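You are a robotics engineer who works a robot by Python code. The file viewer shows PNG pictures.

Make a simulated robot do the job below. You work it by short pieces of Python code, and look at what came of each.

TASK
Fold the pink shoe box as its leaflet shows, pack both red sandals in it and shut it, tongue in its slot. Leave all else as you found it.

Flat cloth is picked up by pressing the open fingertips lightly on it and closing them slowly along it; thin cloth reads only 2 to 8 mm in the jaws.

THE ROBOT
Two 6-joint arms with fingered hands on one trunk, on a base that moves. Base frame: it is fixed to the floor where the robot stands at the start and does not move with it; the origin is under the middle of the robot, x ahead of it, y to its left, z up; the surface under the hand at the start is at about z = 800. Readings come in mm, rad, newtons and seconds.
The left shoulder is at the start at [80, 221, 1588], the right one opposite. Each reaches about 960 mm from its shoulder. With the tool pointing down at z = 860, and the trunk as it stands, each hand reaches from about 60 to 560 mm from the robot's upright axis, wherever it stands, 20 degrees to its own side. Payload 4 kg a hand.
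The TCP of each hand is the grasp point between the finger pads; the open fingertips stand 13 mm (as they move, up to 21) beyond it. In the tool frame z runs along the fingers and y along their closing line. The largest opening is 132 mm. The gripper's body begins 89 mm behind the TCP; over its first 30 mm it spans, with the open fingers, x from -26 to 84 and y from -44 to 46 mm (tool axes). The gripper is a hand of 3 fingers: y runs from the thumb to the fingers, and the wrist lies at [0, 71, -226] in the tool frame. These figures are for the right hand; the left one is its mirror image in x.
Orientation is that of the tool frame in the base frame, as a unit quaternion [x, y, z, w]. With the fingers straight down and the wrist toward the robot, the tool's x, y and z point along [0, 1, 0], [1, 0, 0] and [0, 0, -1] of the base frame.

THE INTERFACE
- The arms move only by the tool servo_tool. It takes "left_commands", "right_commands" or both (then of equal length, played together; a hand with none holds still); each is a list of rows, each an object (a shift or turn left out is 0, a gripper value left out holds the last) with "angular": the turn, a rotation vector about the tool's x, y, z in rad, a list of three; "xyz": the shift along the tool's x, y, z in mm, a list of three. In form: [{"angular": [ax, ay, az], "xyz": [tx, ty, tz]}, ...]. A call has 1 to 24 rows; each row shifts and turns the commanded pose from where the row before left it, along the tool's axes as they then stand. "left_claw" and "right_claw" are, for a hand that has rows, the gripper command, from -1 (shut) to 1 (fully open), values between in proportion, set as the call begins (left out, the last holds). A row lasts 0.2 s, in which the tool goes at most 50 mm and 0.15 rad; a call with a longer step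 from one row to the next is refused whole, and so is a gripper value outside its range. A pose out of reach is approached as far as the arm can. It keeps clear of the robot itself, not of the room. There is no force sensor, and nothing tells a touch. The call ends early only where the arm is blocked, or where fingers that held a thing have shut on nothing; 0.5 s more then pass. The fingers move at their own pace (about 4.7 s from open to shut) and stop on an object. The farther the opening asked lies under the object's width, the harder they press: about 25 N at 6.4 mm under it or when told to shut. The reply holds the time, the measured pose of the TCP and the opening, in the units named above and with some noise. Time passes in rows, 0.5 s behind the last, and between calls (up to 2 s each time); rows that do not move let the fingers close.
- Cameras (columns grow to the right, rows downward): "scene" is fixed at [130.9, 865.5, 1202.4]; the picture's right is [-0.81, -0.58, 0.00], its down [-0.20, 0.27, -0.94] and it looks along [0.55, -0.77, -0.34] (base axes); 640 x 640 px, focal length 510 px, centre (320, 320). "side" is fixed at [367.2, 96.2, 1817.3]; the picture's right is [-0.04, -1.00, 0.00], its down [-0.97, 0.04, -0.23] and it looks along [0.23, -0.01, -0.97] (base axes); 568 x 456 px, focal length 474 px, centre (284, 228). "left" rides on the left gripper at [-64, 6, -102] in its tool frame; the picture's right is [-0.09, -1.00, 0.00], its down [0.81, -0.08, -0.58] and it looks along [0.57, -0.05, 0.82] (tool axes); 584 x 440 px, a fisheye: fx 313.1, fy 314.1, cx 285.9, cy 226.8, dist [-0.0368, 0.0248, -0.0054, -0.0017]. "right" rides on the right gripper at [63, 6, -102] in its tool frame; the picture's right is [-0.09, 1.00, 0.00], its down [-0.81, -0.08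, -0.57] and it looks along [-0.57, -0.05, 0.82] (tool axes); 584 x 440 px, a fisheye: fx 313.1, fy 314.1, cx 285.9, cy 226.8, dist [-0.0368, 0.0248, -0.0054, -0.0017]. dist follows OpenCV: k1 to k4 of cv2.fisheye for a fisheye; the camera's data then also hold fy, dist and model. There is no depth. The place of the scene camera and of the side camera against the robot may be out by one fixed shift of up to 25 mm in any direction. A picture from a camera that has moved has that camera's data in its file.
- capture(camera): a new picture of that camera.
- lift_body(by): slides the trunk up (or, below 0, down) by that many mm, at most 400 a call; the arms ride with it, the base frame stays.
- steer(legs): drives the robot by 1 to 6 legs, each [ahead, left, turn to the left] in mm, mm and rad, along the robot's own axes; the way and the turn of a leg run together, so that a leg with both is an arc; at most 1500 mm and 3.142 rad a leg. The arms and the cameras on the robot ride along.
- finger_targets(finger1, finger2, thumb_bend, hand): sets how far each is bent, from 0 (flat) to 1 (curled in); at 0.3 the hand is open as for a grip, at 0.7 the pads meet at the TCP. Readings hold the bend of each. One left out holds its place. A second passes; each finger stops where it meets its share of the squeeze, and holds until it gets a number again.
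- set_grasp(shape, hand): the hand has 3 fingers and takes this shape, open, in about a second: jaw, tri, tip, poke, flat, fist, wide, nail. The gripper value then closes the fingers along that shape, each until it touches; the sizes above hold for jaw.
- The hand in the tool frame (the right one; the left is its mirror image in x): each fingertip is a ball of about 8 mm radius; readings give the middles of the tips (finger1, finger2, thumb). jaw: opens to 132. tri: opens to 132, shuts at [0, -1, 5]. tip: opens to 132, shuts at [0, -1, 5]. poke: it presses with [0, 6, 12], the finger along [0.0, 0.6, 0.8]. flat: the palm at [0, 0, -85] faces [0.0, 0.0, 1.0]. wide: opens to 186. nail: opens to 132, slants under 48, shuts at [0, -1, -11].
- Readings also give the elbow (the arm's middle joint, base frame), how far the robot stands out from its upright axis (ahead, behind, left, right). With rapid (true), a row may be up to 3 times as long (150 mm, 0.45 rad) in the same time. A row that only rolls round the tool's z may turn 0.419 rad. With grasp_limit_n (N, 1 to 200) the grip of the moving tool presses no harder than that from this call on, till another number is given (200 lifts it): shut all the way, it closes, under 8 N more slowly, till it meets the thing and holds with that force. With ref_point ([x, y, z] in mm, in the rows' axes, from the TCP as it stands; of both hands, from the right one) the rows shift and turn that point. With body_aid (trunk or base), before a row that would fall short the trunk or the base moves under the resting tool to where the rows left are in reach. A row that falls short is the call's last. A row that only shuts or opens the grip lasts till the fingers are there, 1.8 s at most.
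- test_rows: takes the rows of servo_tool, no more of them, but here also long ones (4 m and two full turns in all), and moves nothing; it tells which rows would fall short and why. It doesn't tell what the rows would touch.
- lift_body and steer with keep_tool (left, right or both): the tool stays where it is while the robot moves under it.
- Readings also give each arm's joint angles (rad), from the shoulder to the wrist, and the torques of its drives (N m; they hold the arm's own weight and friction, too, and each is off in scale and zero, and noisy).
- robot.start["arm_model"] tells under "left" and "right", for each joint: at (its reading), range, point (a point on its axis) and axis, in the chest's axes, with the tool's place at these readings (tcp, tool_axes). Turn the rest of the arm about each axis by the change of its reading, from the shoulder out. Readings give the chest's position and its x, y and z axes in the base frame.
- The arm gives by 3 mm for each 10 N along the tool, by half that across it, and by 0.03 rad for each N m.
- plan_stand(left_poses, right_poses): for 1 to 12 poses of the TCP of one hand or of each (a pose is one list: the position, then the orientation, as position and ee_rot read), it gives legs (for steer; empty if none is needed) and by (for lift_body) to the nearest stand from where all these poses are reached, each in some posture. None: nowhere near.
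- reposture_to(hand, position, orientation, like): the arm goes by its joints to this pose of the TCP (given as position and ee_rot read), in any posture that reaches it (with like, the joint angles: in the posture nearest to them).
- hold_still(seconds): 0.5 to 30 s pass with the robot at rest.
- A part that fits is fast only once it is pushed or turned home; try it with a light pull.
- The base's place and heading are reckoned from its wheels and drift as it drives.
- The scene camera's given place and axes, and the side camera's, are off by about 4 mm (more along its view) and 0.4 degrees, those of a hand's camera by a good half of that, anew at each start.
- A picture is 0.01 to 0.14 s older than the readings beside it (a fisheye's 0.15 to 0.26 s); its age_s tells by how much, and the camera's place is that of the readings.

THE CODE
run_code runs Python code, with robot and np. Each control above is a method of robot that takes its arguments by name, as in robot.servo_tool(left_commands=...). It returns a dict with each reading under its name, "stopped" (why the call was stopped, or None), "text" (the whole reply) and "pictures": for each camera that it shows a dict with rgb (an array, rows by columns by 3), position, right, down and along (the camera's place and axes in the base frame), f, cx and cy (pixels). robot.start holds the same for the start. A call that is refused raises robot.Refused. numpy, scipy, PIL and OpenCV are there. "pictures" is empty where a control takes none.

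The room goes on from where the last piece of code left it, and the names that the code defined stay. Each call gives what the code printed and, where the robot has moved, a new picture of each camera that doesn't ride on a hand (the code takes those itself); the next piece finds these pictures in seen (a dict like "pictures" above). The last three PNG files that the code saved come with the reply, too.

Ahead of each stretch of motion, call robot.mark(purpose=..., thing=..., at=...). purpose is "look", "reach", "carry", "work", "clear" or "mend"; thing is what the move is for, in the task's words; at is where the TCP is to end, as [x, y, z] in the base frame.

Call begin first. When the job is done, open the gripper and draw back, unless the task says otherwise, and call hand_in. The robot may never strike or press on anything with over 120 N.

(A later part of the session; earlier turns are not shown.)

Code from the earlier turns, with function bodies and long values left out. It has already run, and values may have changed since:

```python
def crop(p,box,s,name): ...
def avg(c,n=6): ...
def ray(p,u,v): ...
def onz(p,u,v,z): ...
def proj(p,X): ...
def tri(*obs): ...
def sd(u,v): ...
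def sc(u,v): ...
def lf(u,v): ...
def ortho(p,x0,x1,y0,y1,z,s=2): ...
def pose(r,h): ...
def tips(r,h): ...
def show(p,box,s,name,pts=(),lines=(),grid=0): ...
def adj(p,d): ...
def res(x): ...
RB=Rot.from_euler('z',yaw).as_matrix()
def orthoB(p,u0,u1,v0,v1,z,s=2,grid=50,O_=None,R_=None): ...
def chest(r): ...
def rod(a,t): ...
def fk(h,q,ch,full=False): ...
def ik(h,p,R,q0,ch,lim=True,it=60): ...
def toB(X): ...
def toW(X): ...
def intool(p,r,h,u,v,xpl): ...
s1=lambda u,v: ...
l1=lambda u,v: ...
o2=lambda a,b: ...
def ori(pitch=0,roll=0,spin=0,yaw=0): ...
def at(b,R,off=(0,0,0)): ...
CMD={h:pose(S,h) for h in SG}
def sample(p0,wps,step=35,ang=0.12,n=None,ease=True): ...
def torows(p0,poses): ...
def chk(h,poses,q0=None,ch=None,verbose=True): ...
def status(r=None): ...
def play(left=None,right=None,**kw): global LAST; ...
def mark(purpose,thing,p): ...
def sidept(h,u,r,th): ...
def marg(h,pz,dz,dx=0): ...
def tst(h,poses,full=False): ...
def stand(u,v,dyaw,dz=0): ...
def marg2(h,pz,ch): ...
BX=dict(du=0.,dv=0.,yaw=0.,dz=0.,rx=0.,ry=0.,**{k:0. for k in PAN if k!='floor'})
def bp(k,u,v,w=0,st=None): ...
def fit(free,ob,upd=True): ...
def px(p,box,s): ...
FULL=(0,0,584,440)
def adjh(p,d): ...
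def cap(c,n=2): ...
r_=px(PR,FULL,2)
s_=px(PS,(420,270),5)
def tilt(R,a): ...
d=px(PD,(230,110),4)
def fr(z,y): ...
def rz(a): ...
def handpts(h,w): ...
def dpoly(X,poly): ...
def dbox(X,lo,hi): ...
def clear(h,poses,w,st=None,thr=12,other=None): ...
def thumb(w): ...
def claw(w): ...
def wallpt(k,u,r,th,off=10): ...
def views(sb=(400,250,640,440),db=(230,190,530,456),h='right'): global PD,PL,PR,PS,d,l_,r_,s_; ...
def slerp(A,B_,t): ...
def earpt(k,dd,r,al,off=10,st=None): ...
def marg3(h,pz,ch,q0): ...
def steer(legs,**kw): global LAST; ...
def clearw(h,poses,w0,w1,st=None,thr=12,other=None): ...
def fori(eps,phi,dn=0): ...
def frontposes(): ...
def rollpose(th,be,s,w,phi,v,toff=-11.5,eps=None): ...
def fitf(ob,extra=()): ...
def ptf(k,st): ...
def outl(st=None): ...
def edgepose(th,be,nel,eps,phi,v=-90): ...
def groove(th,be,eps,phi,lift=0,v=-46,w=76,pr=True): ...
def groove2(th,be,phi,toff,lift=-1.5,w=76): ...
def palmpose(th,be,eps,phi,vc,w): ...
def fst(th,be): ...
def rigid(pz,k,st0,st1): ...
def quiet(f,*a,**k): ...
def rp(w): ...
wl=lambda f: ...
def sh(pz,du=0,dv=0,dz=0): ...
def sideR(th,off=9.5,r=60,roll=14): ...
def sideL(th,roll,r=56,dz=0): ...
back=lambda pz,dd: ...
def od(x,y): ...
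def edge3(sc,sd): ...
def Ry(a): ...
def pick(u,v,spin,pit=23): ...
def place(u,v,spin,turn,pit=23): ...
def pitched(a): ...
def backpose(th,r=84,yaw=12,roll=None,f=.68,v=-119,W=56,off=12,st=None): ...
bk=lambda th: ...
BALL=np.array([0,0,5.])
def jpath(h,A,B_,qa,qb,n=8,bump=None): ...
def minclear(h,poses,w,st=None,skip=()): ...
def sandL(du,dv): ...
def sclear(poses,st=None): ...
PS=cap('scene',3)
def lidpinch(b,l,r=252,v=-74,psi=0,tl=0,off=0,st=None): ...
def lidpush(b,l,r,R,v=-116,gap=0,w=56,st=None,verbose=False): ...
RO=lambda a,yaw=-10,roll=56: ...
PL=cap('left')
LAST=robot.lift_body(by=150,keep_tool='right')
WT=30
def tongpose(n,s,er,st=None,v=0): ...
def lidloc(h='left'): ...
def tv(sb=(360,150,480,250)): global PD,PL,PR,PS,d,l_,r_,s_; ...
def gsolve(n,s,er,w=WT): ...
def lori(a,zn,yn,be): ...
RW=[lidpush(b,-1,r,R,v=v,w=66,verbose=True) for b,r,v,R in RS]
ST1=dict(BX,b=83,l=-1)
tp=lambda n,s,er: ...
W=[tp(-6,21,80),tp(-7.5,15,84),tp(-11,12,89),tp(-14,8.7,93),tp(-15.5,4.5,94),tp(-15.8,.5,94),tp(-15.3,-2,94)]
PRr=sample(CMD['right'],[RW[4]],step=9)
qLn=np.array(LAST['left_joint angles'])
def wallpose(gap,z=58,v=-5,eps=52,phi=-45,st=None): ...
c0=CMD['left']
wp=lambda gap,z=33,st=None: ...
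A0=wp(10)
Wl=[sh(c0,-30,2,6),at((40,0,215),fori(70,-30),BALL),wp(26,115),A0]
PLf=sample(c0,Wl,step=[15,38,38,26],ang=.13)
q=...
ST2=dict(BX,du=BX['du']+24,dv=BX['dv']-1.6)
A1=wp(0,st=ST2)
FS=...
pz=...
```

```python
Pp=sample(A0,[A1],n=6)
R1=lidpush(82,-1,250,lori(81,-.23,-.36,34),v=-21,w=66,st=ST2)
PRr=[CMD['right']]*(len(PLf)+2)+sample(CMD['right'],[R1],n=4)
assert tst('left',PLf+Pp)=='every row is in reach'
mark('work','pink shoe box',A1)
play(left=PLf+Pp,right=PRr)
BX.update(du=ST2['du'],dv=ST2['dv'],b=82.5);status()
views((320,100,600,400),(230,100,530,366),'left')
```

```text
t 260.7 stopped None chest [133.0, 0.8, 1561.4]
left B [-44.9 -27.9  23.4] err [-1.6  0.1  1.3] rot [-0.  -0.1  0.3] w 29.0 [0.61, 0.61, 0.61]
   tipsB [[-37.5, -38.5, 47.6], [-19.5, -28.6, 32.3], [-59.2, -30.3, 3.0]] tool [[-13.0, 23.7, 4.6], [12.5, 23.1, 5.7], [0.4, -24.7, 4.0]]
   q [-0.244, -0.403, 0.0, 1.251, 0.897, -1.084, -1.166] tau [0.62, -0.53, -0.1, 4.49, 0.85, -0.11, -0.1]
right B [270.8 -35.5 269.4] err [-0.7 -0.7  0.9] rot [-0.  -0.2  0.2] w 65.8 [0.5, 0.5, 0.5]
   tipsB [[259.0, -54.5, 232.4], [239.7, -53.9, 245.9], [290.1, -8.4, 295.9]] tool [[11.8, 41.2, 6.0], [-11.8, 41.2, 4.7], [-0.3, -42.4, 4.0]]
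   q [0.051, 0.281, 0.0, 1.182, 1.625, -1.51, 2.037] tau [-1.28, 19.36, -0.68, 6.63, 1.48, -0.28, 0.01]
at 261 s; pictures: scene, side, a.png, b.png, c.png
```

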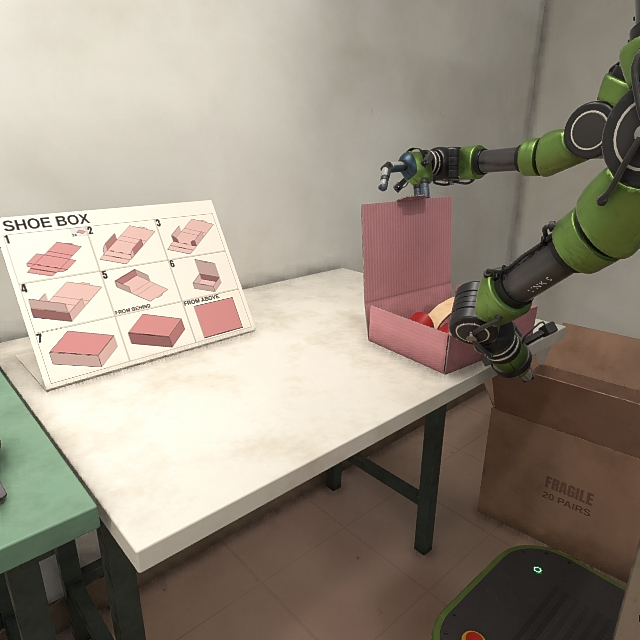

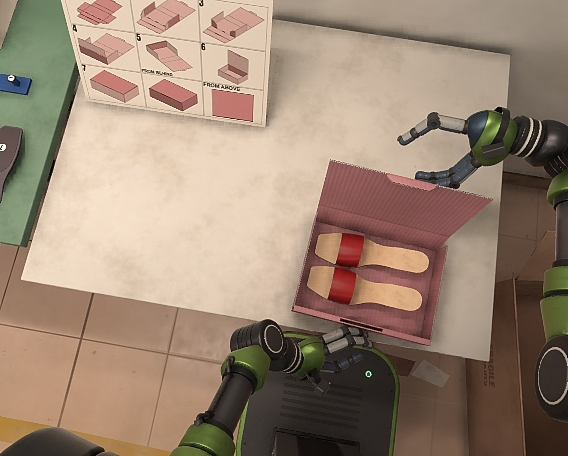

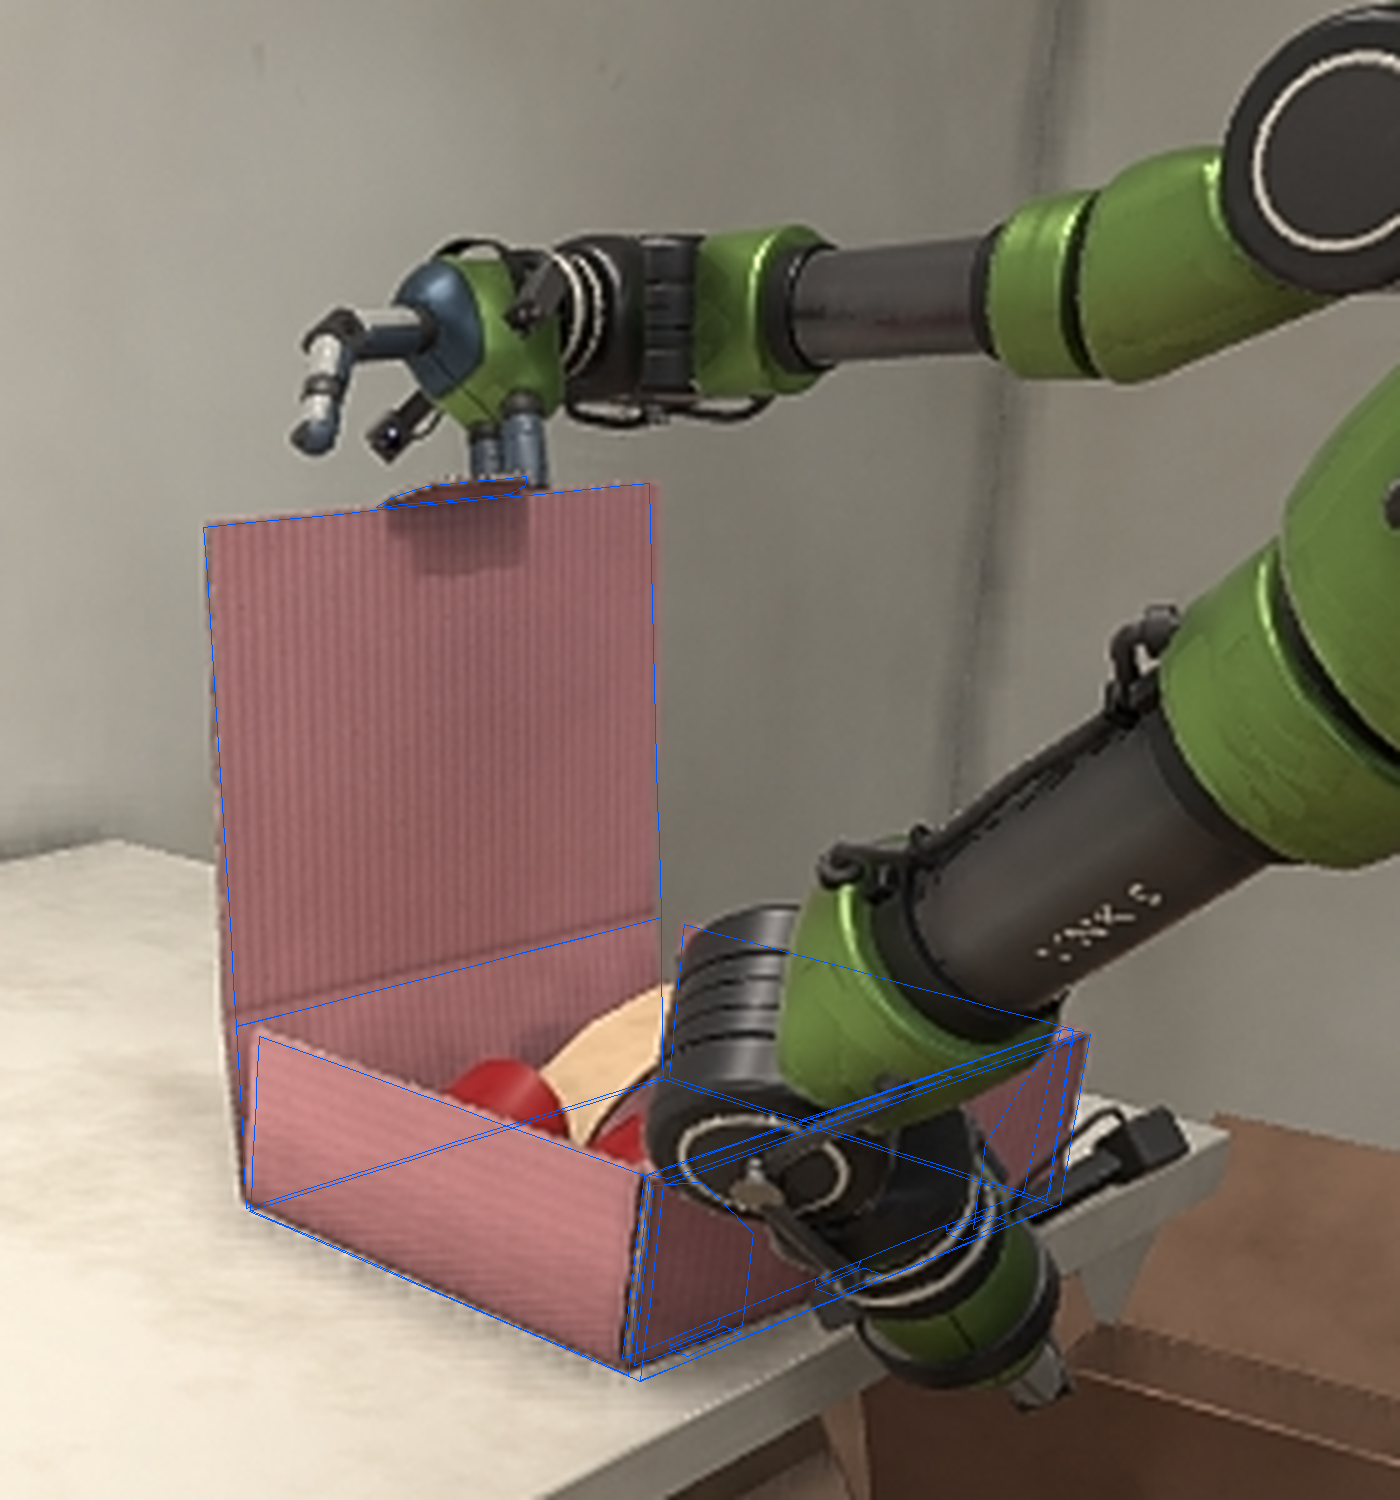

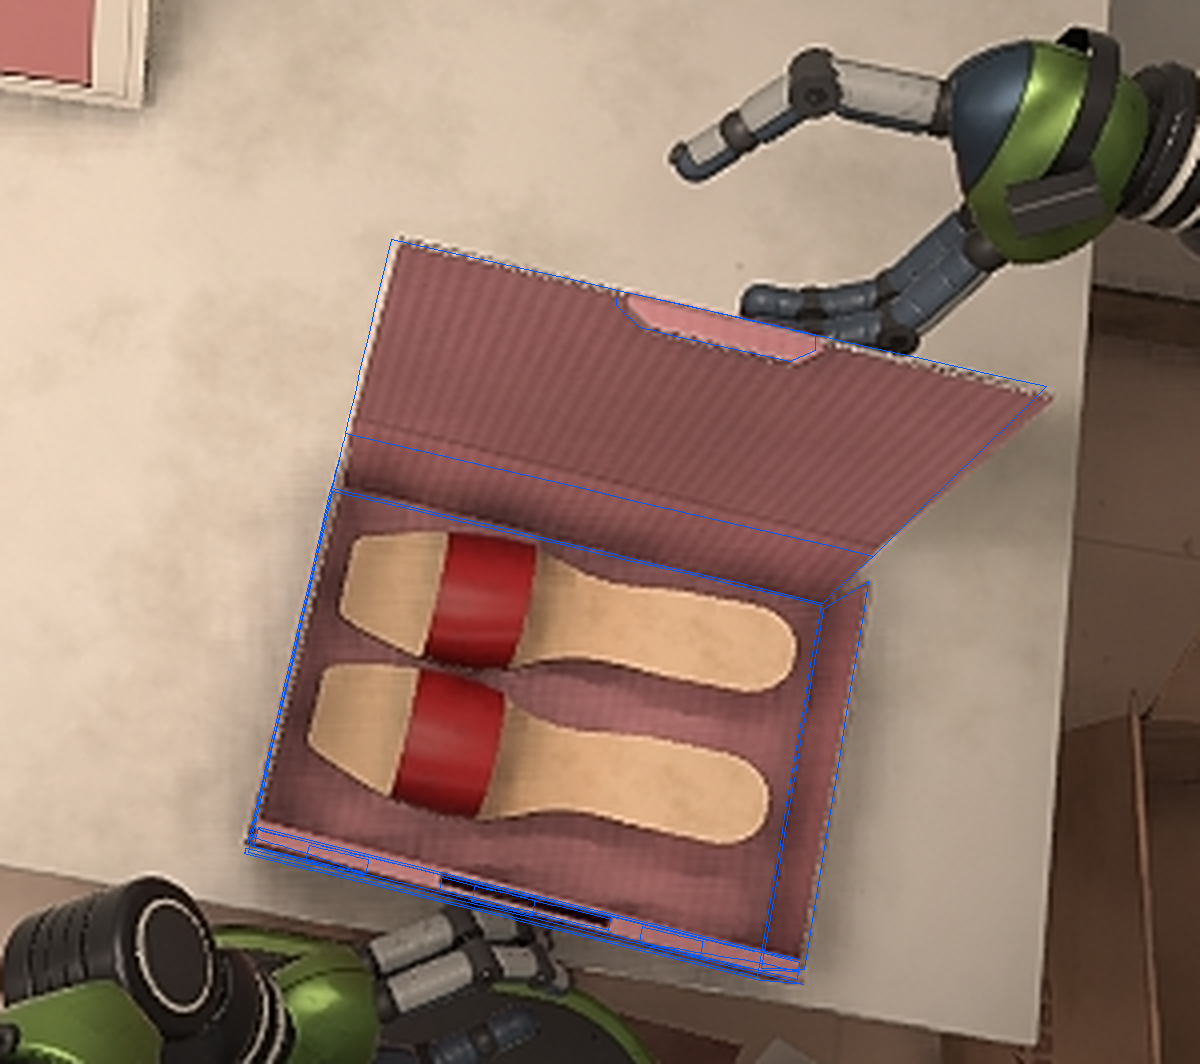

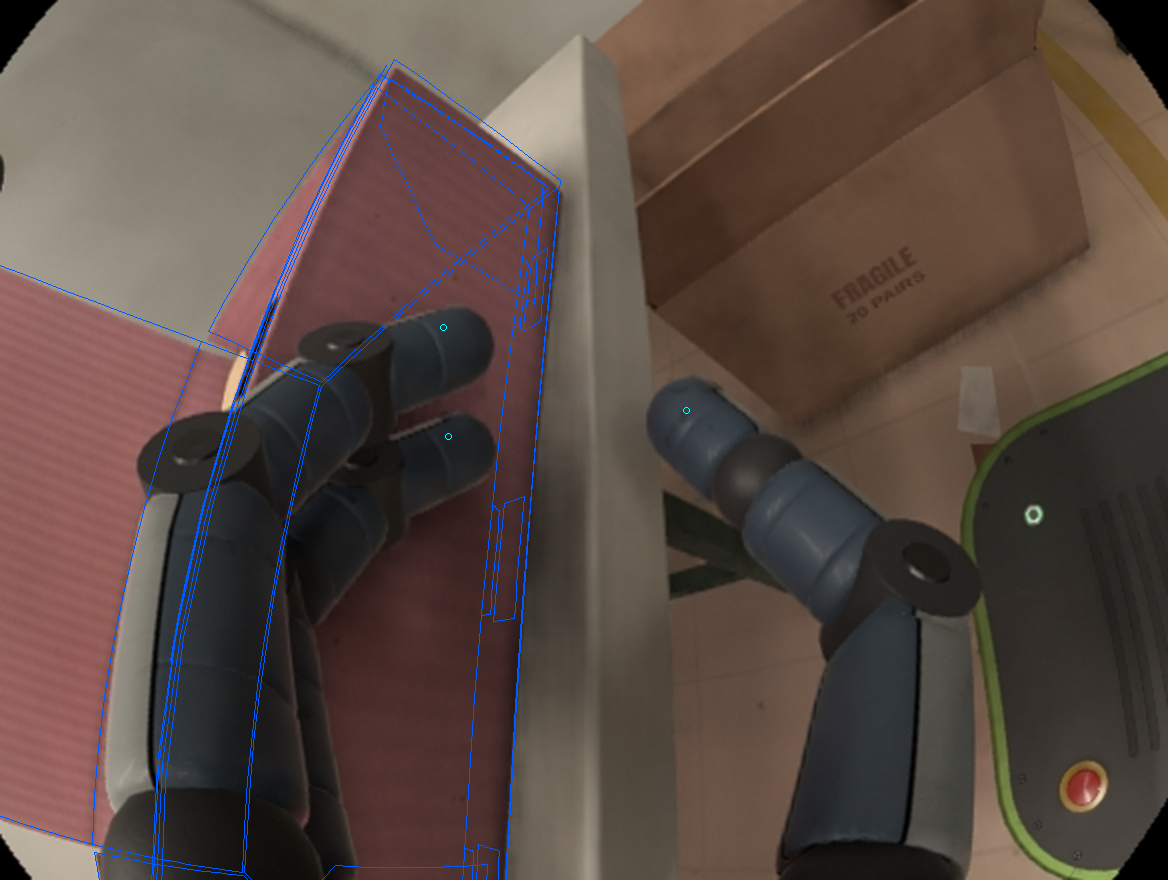

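```python
BX['l']=0
fit(['du','dv','yaw','b'],[(('l',473.5,136),d(401,239)),(('l',473.5,-136),d(1054,398)),(('l',473.5,136),s_(207,522)),(('l',473.5,-136),s_(657,483)),(('l',275,136),s_(232,1018)),
 (('f',-78,137),d(249,843)),(('f',-78,-137),d(799,983)),(('f',-3,137),s_(632,1372)),(('floor',198,135.5),s_(245,1205)),(('f',-78,-137),l_(393,66)),(('f',-3,-137),l_(561,190))])
FS=[(82,14,245,-.25,-.24,35),(82,32,241,-.26,-.15,37),(82,50,238,-.27,-.13,39),(82,68,237,-.28,-.13,41),(82,84,236.5,-.28,-.13,42)]
FS0=np.array([(82,0,250,-.23,-.36,34)]+FS,float)
def foldpose(l,b=None,dr=0):
    b_,_,r,zn,yn,be=[np.interp(l,FS0[:,1],FS0[:,i]) for i in range(6)];b=b_ if b is None else b
    return lidpush(b,l,r+dr,lori(b+l,zn,yn,be),v=-21,w=66)
ls=np.interp(np.arange(1,19),[0,1,17,18],[0,2.5,81.5,84])
PRr=[foldpose(l) for l in ls]
rr=torows(CMD['right'],PRr);print(max(np.linalg.norm(r['xyz']) for r in rr),max(np.linalg.norm(r['angular']) for r in rr))
assert tst('right',PRr)=='every row is in reach'
mark('work','lid of the pink shoe box',PRr[-1])
play(right=PRr)
BX.update(b=82,l=84);status()
views((320,200,600,400),(230,100,530,366),'right');show(PL,(0,0,300,300),4,'b.png',[],outl())
```

```text
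{'du': -0.5, 'dv': -14.0, 'yaw': -4.8, 'b': 82.7} res [[-0.8, -0.3], [-0.5, -0.4], [0.0, 0.6], [0.5, -0.2], [-0.0, 0.9], [-0.9, -1.7], [0.3, -0.2], [-1.2, 1.0], [-0.3, 0.3], [-0.4, -1.3], [-1.2, -2.9]]
18.859574498254485 0.1213620498621738
t 265.8 stopped None chest [130.1, 1.0, 1562.2]
left B [-45.  -27.9  23.3] err [-1.7  0.1  1.2] rot [-0.  -0.1  0.3] w 29.0 [0.61, 0.61, 0.61]
   tipsB [[-37.6, -38.5, 47.5], [-19.8, -29.2, 32.2], [-59.3, -30.4, 2.9]] tool [[-13.0, 23.7, 4.6], [12.1, 23.0, 6.2], [0.4, -24.7, 4.0]]
   q [-0.243, -0.4, 0.0, 1.248, 0.895, -1.086, -1.166] tau [0.21, -1.71, -0.09, 3.7, 0.57, -0.37, -0.17]
right B [ 31.1 -13.1 148.8] err [-1.  -1.6  0.3] rot [-0.1 -0.   0.4] w 65.3 [0.5, 0.5, 0.5]
   tipsB [[65.9, -38.6, 144.5], [53.1, -41.5, 124.8], [7.6, 20.9, 159.0]] tool [[11.8, 41.2, 6.0], [-11.8, 41.2, 4.7], [-0.3, -42.4, 4.0]]
   q [-0.188, -0.543, 0.0, 1.625, 1.567, -1.267, 0.054] tau [-1.46, -2.03, -0.41, 6.12, 1.15, -0.52, -0.12]
at 266 s; pictures: scene, side, a.png, c.png, b.png
```

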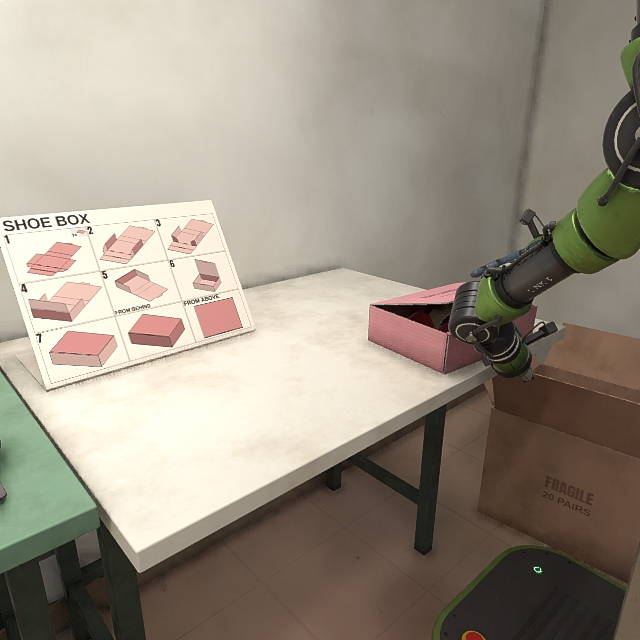

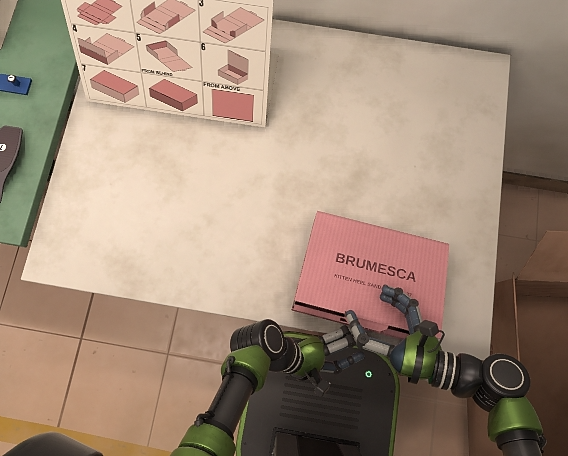

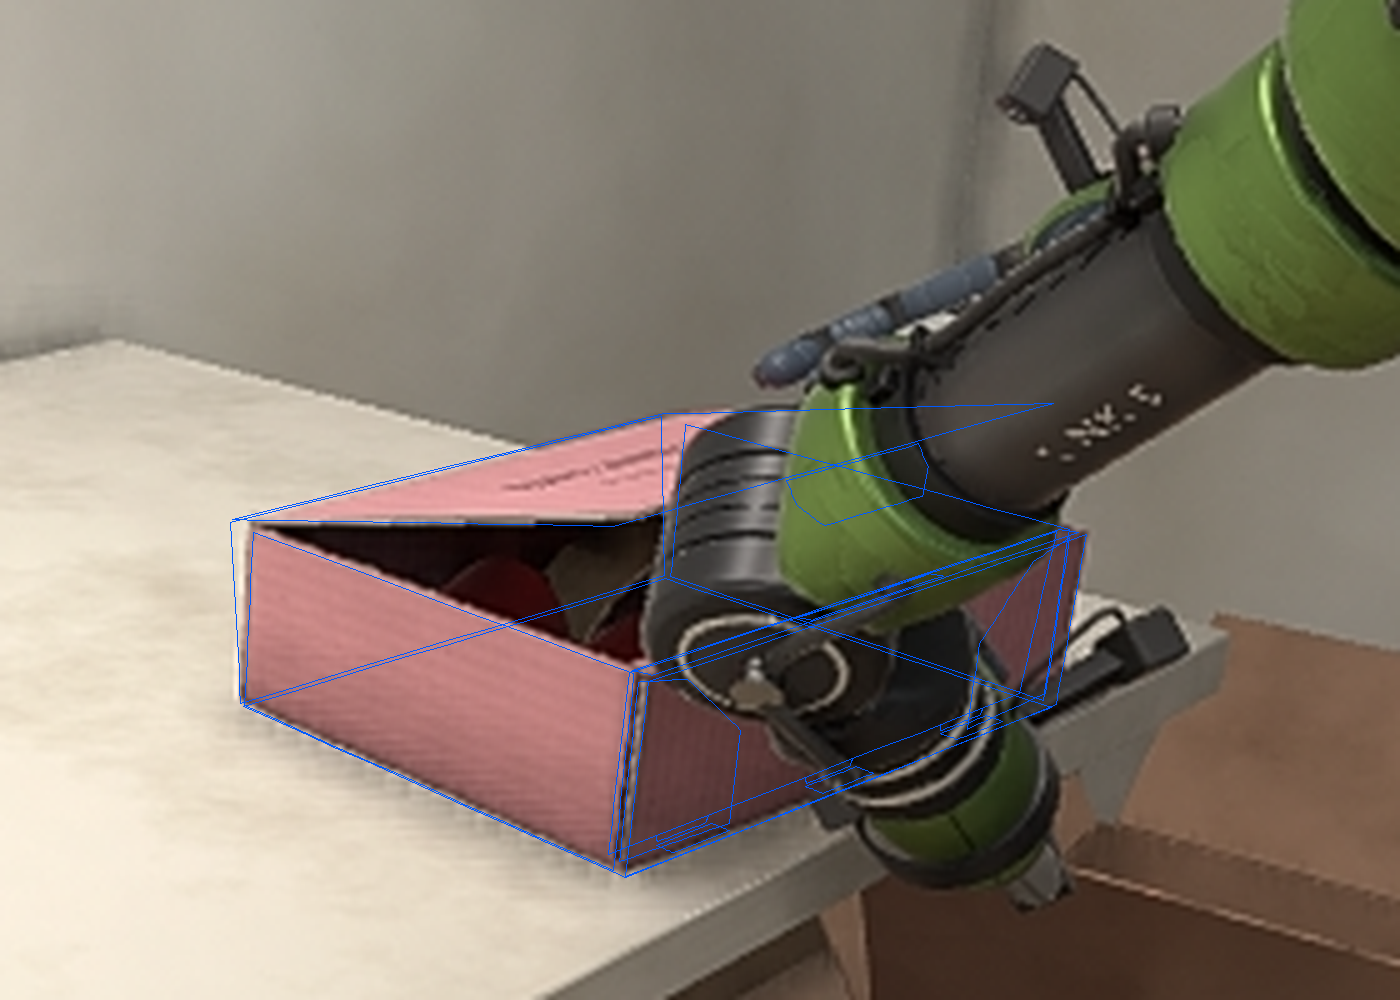

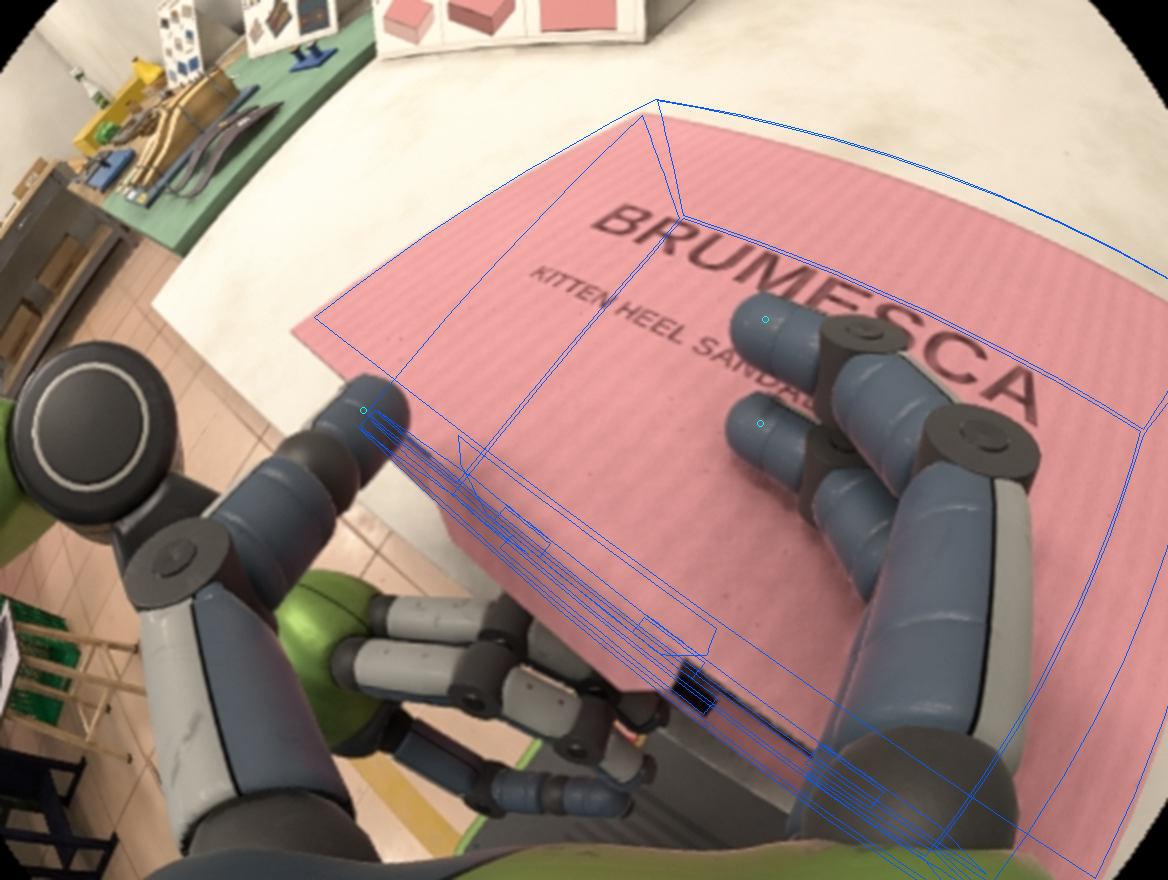

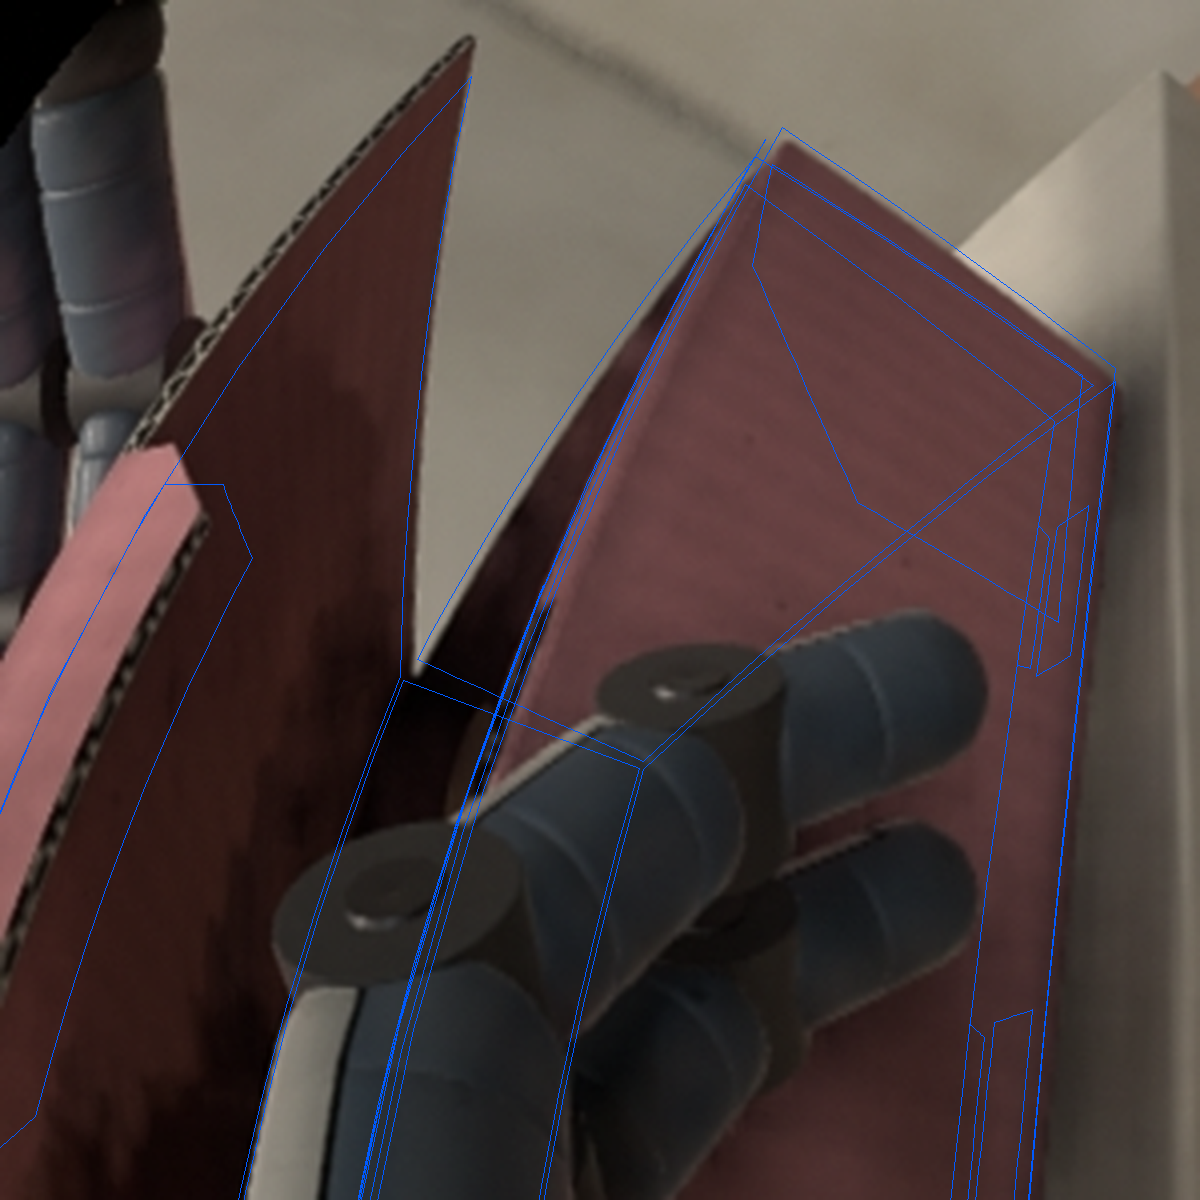

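```python
PR=cap('right',4);PL=cap('left',4)
def gam(p,g=.6):
    q=dict(p);q['rgb']=(255*(p['rgb']/255.)**g).astype(np.uint8);return q
show(PR,(280,290,420,400),9,'a.png');show(gam(PL),(0,90,160,220),8,'b.png')
ra=px(PR,(280,290,420,400),9);la=px(PL,(0,90,160,220),8)
```

```text
at 266 s; pictures: a.png, b.png
```

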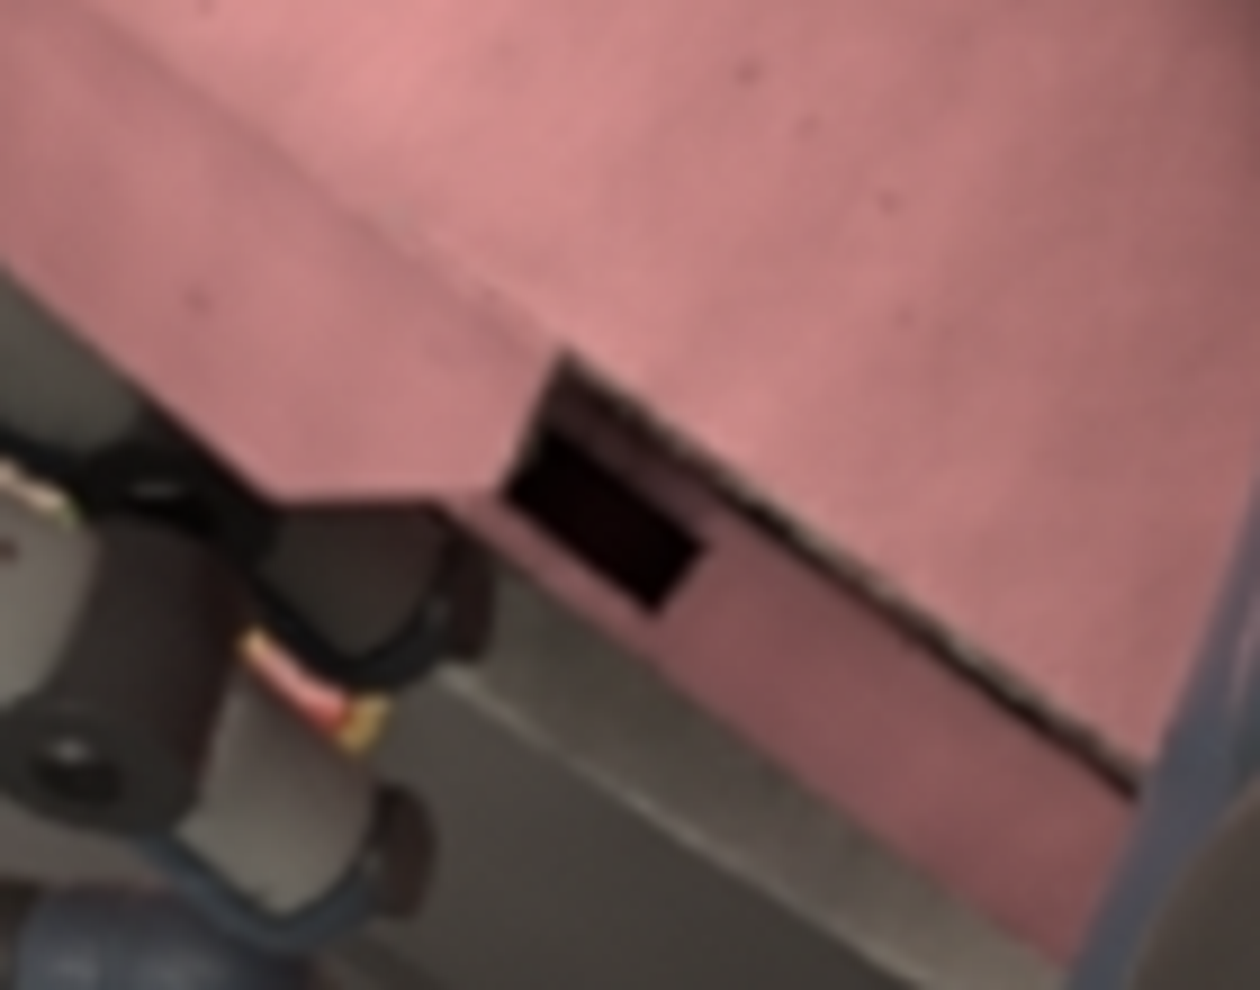

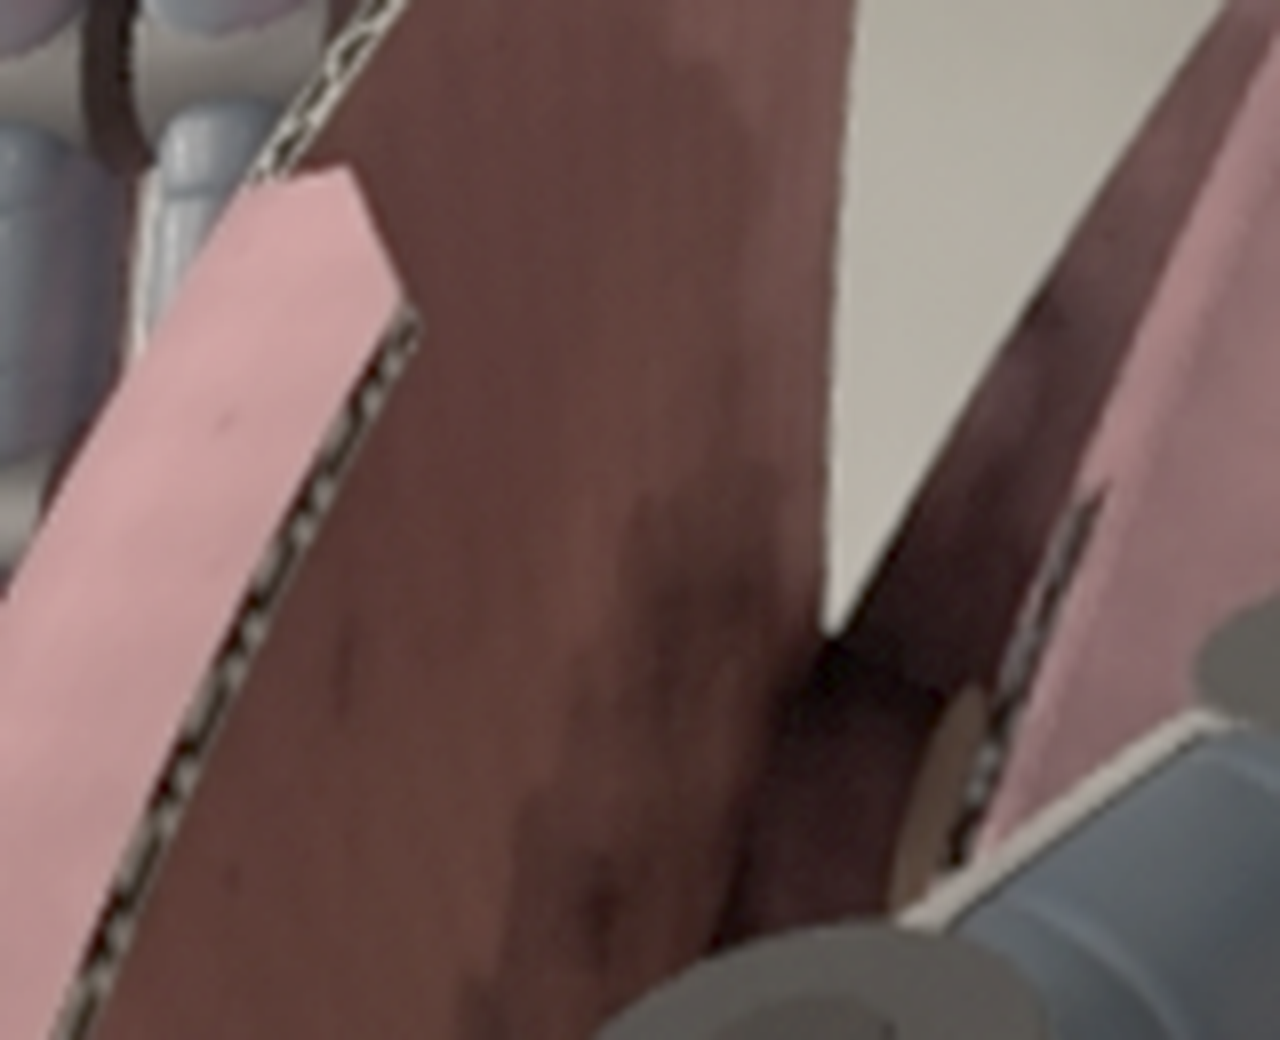

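```python
Rf,tf=ptf('floor',BX)
bx=lambda X:(toB(X)-tf)@Rf
def tb(n,*o):
    X,e=tri(*o);print(n,bx(X).round(1),e);return bx(X)
tipo=tb('tip outer',ra(272,500),la(406,297));tb('shoulder',ra(497,492),la(348,166));cr=tb('crease outer',ra(563,347),la(243,186))
sf=tb('slot front',ra(655,617),la(1112,482));sr=tb('slot rear',ra(712,545),la(1072,505))
def atv(o,v):
    O,D=ray(*o);O=bx(O);D=D@RB@Rf;return O+D*(v-O[1])/D[1]
def atz(o,z):
    O,D=ray(*o);O=bx(O);D=D@RB@Rf;return O+D*(z-O[2])/D[2]
print('tip inner',atv(la(424,322),tipo[1]))
print('slot rear',atz(ra(712,545),sf[2]),atz(ra(552,432),sf[2]),'front',atz(ra(503,495),sf[2]),'wall front',atz(ra(650,660),sf[2]-2),'wall rear',atz(ra(1000,700),sf[2]-1))
hz=onz if 0 else None
print('hinge',atz(r_(900,163),76),atz(r_(1100,262),76),atz(r_(645,115),76),'f2',bx(tips(LAST,'right')[1]))
```

```text
tip outer [ -6.6 -29.  115.7] [1.6, 1.6]
shoulder [  1.1 -39.4 124.6] [1.6, 1.6]
crease outer [  7.9 -39.5 131.4] [1.5, 1.5]
slot front [ -2.3 -40.6  75. ] [1.7, 1.7]
slot rear [  3.  -41.1  76. ] [1.3, 1.3]
tip inner [ -2.2 -29.  115.1]
slot rear [  2.2 -42.   75. ] [  1.8 -29.6  75. ] front [ -3.1 -29.7  75. ] wall front [ -5.7 -43.2  73. ] wall rear [  5.  -61.9  74. ]
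hinge [209.6   7.2  76. ] [201.  -83.2  76. ] [197.8 135.9  76. ] f2 [ 55.7 -22.9 126.4]
at 266 s; pictures: none, as the robot has not moved
```

```python
BX.update(b=89.5,l=74.6,g=63)
S0=dict(BX);C0=CMD['right']
lp=lambda b,l:rigid(C0,'l',S0,dict(S0,b=b,l=l))
K=[(88.5,74.5),(86,74.3),(83.5,74.2),(81,74.2),(79.7,74.3),(79.5,75.5),(79.5,78.5),(79.5,82),(79.5,85.5),(79.5,89),(79.5,91.5),(79.5,92.3)]
PRr=[lp(*k) for k in K]
print([bx(p[0]).round(0).tolist() for p in PRr])
assert tst('right',PRr)=='every row is in reach'
mark('work','tongue of the pink shoe box',PRr[-1])
play(right=PRr);BX.update(b=79.5,l=92.3);status()
def zoom(rb=(260,270,420,400),lb=(40,90,200,220)):
    global PR,PL,ra,la,r_,l_
    PR=cap('right',4);PL=cap('left',4);show(gam(PR,.8),rb,8,'a.png');show(gam(PL),lb,8,'b.png');show(PR,FULL,2,'c.png',[],outl())
    ra=px(PR,rb,8);la=px(PL,lb,8);r_=px(PR,FULL,2);l_=px(PL,FULL,2)
zoom()
```

```text
[[35.0, 5.0, 153.0], [42.0, 5.0, 161.0], [49.0, 5.0, 168.0], [57.0, 5.0, 174.0], [61.0, 5.0, 177.0], [59.0, 5.0, 174.0], [54.0, 5.0, 166.0], [49.0, 5.0, 156.0], [45.0, 5.0, 146.0], [41.0, 5.0, 136.0], [38.0, 5.0, 128.0], [38.0, 5.0, 126.0]]
t 268.8 stopped None chest [130.2, 1.1, 1562.3]
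left B [-45.  -27.8  23.3] err [-1.7  0.2  1.2] rot [-0.  -0.1  0.3] w 29.0 [0.61, 0.61, 0.61]
   tipsB [[-37.6, -38.4, 47.5], [-19.9, -29.1, 32.2], [-59.3, -30.3, 2.9]] tool [[-13.0, 23.7, 4.6], [12.1, 23.0, 6.2], [0.4, -24.7, 4.0]]
   q [-0.243, -0.4, 0.0, 1.248, 0.895, -1.086, -1.166] tau [0.35, -1.41, -0.15, 3.56, 0.59, -0.26, -0.14]
right B [ 37.4 -14.6 124.1] err [-0.  -2.7 -0.1] rot [-0.1 -0.   0.5] w 65.5 [0.5, 0.5, 0.5]
   tipsB [[72.4, -40.0, 124.7], [62.2, -42.2, 102.5], [12.7, 19.4, 130.7]] tool [[11.8, 41.2, 6.0], [-12.7, 40.6, 5.6], [-0.3, -42.4, 4.0]]
   q [-0.194, -0.492, 0.0, 1.47, 1.618, -1.25, -0.192] tau [-0.92, -2.93, -0.48, 5.45, 0.76, -0.59, -0.02]
at 269 s; pictures: scene, side, a.png, b.png, c.png
```

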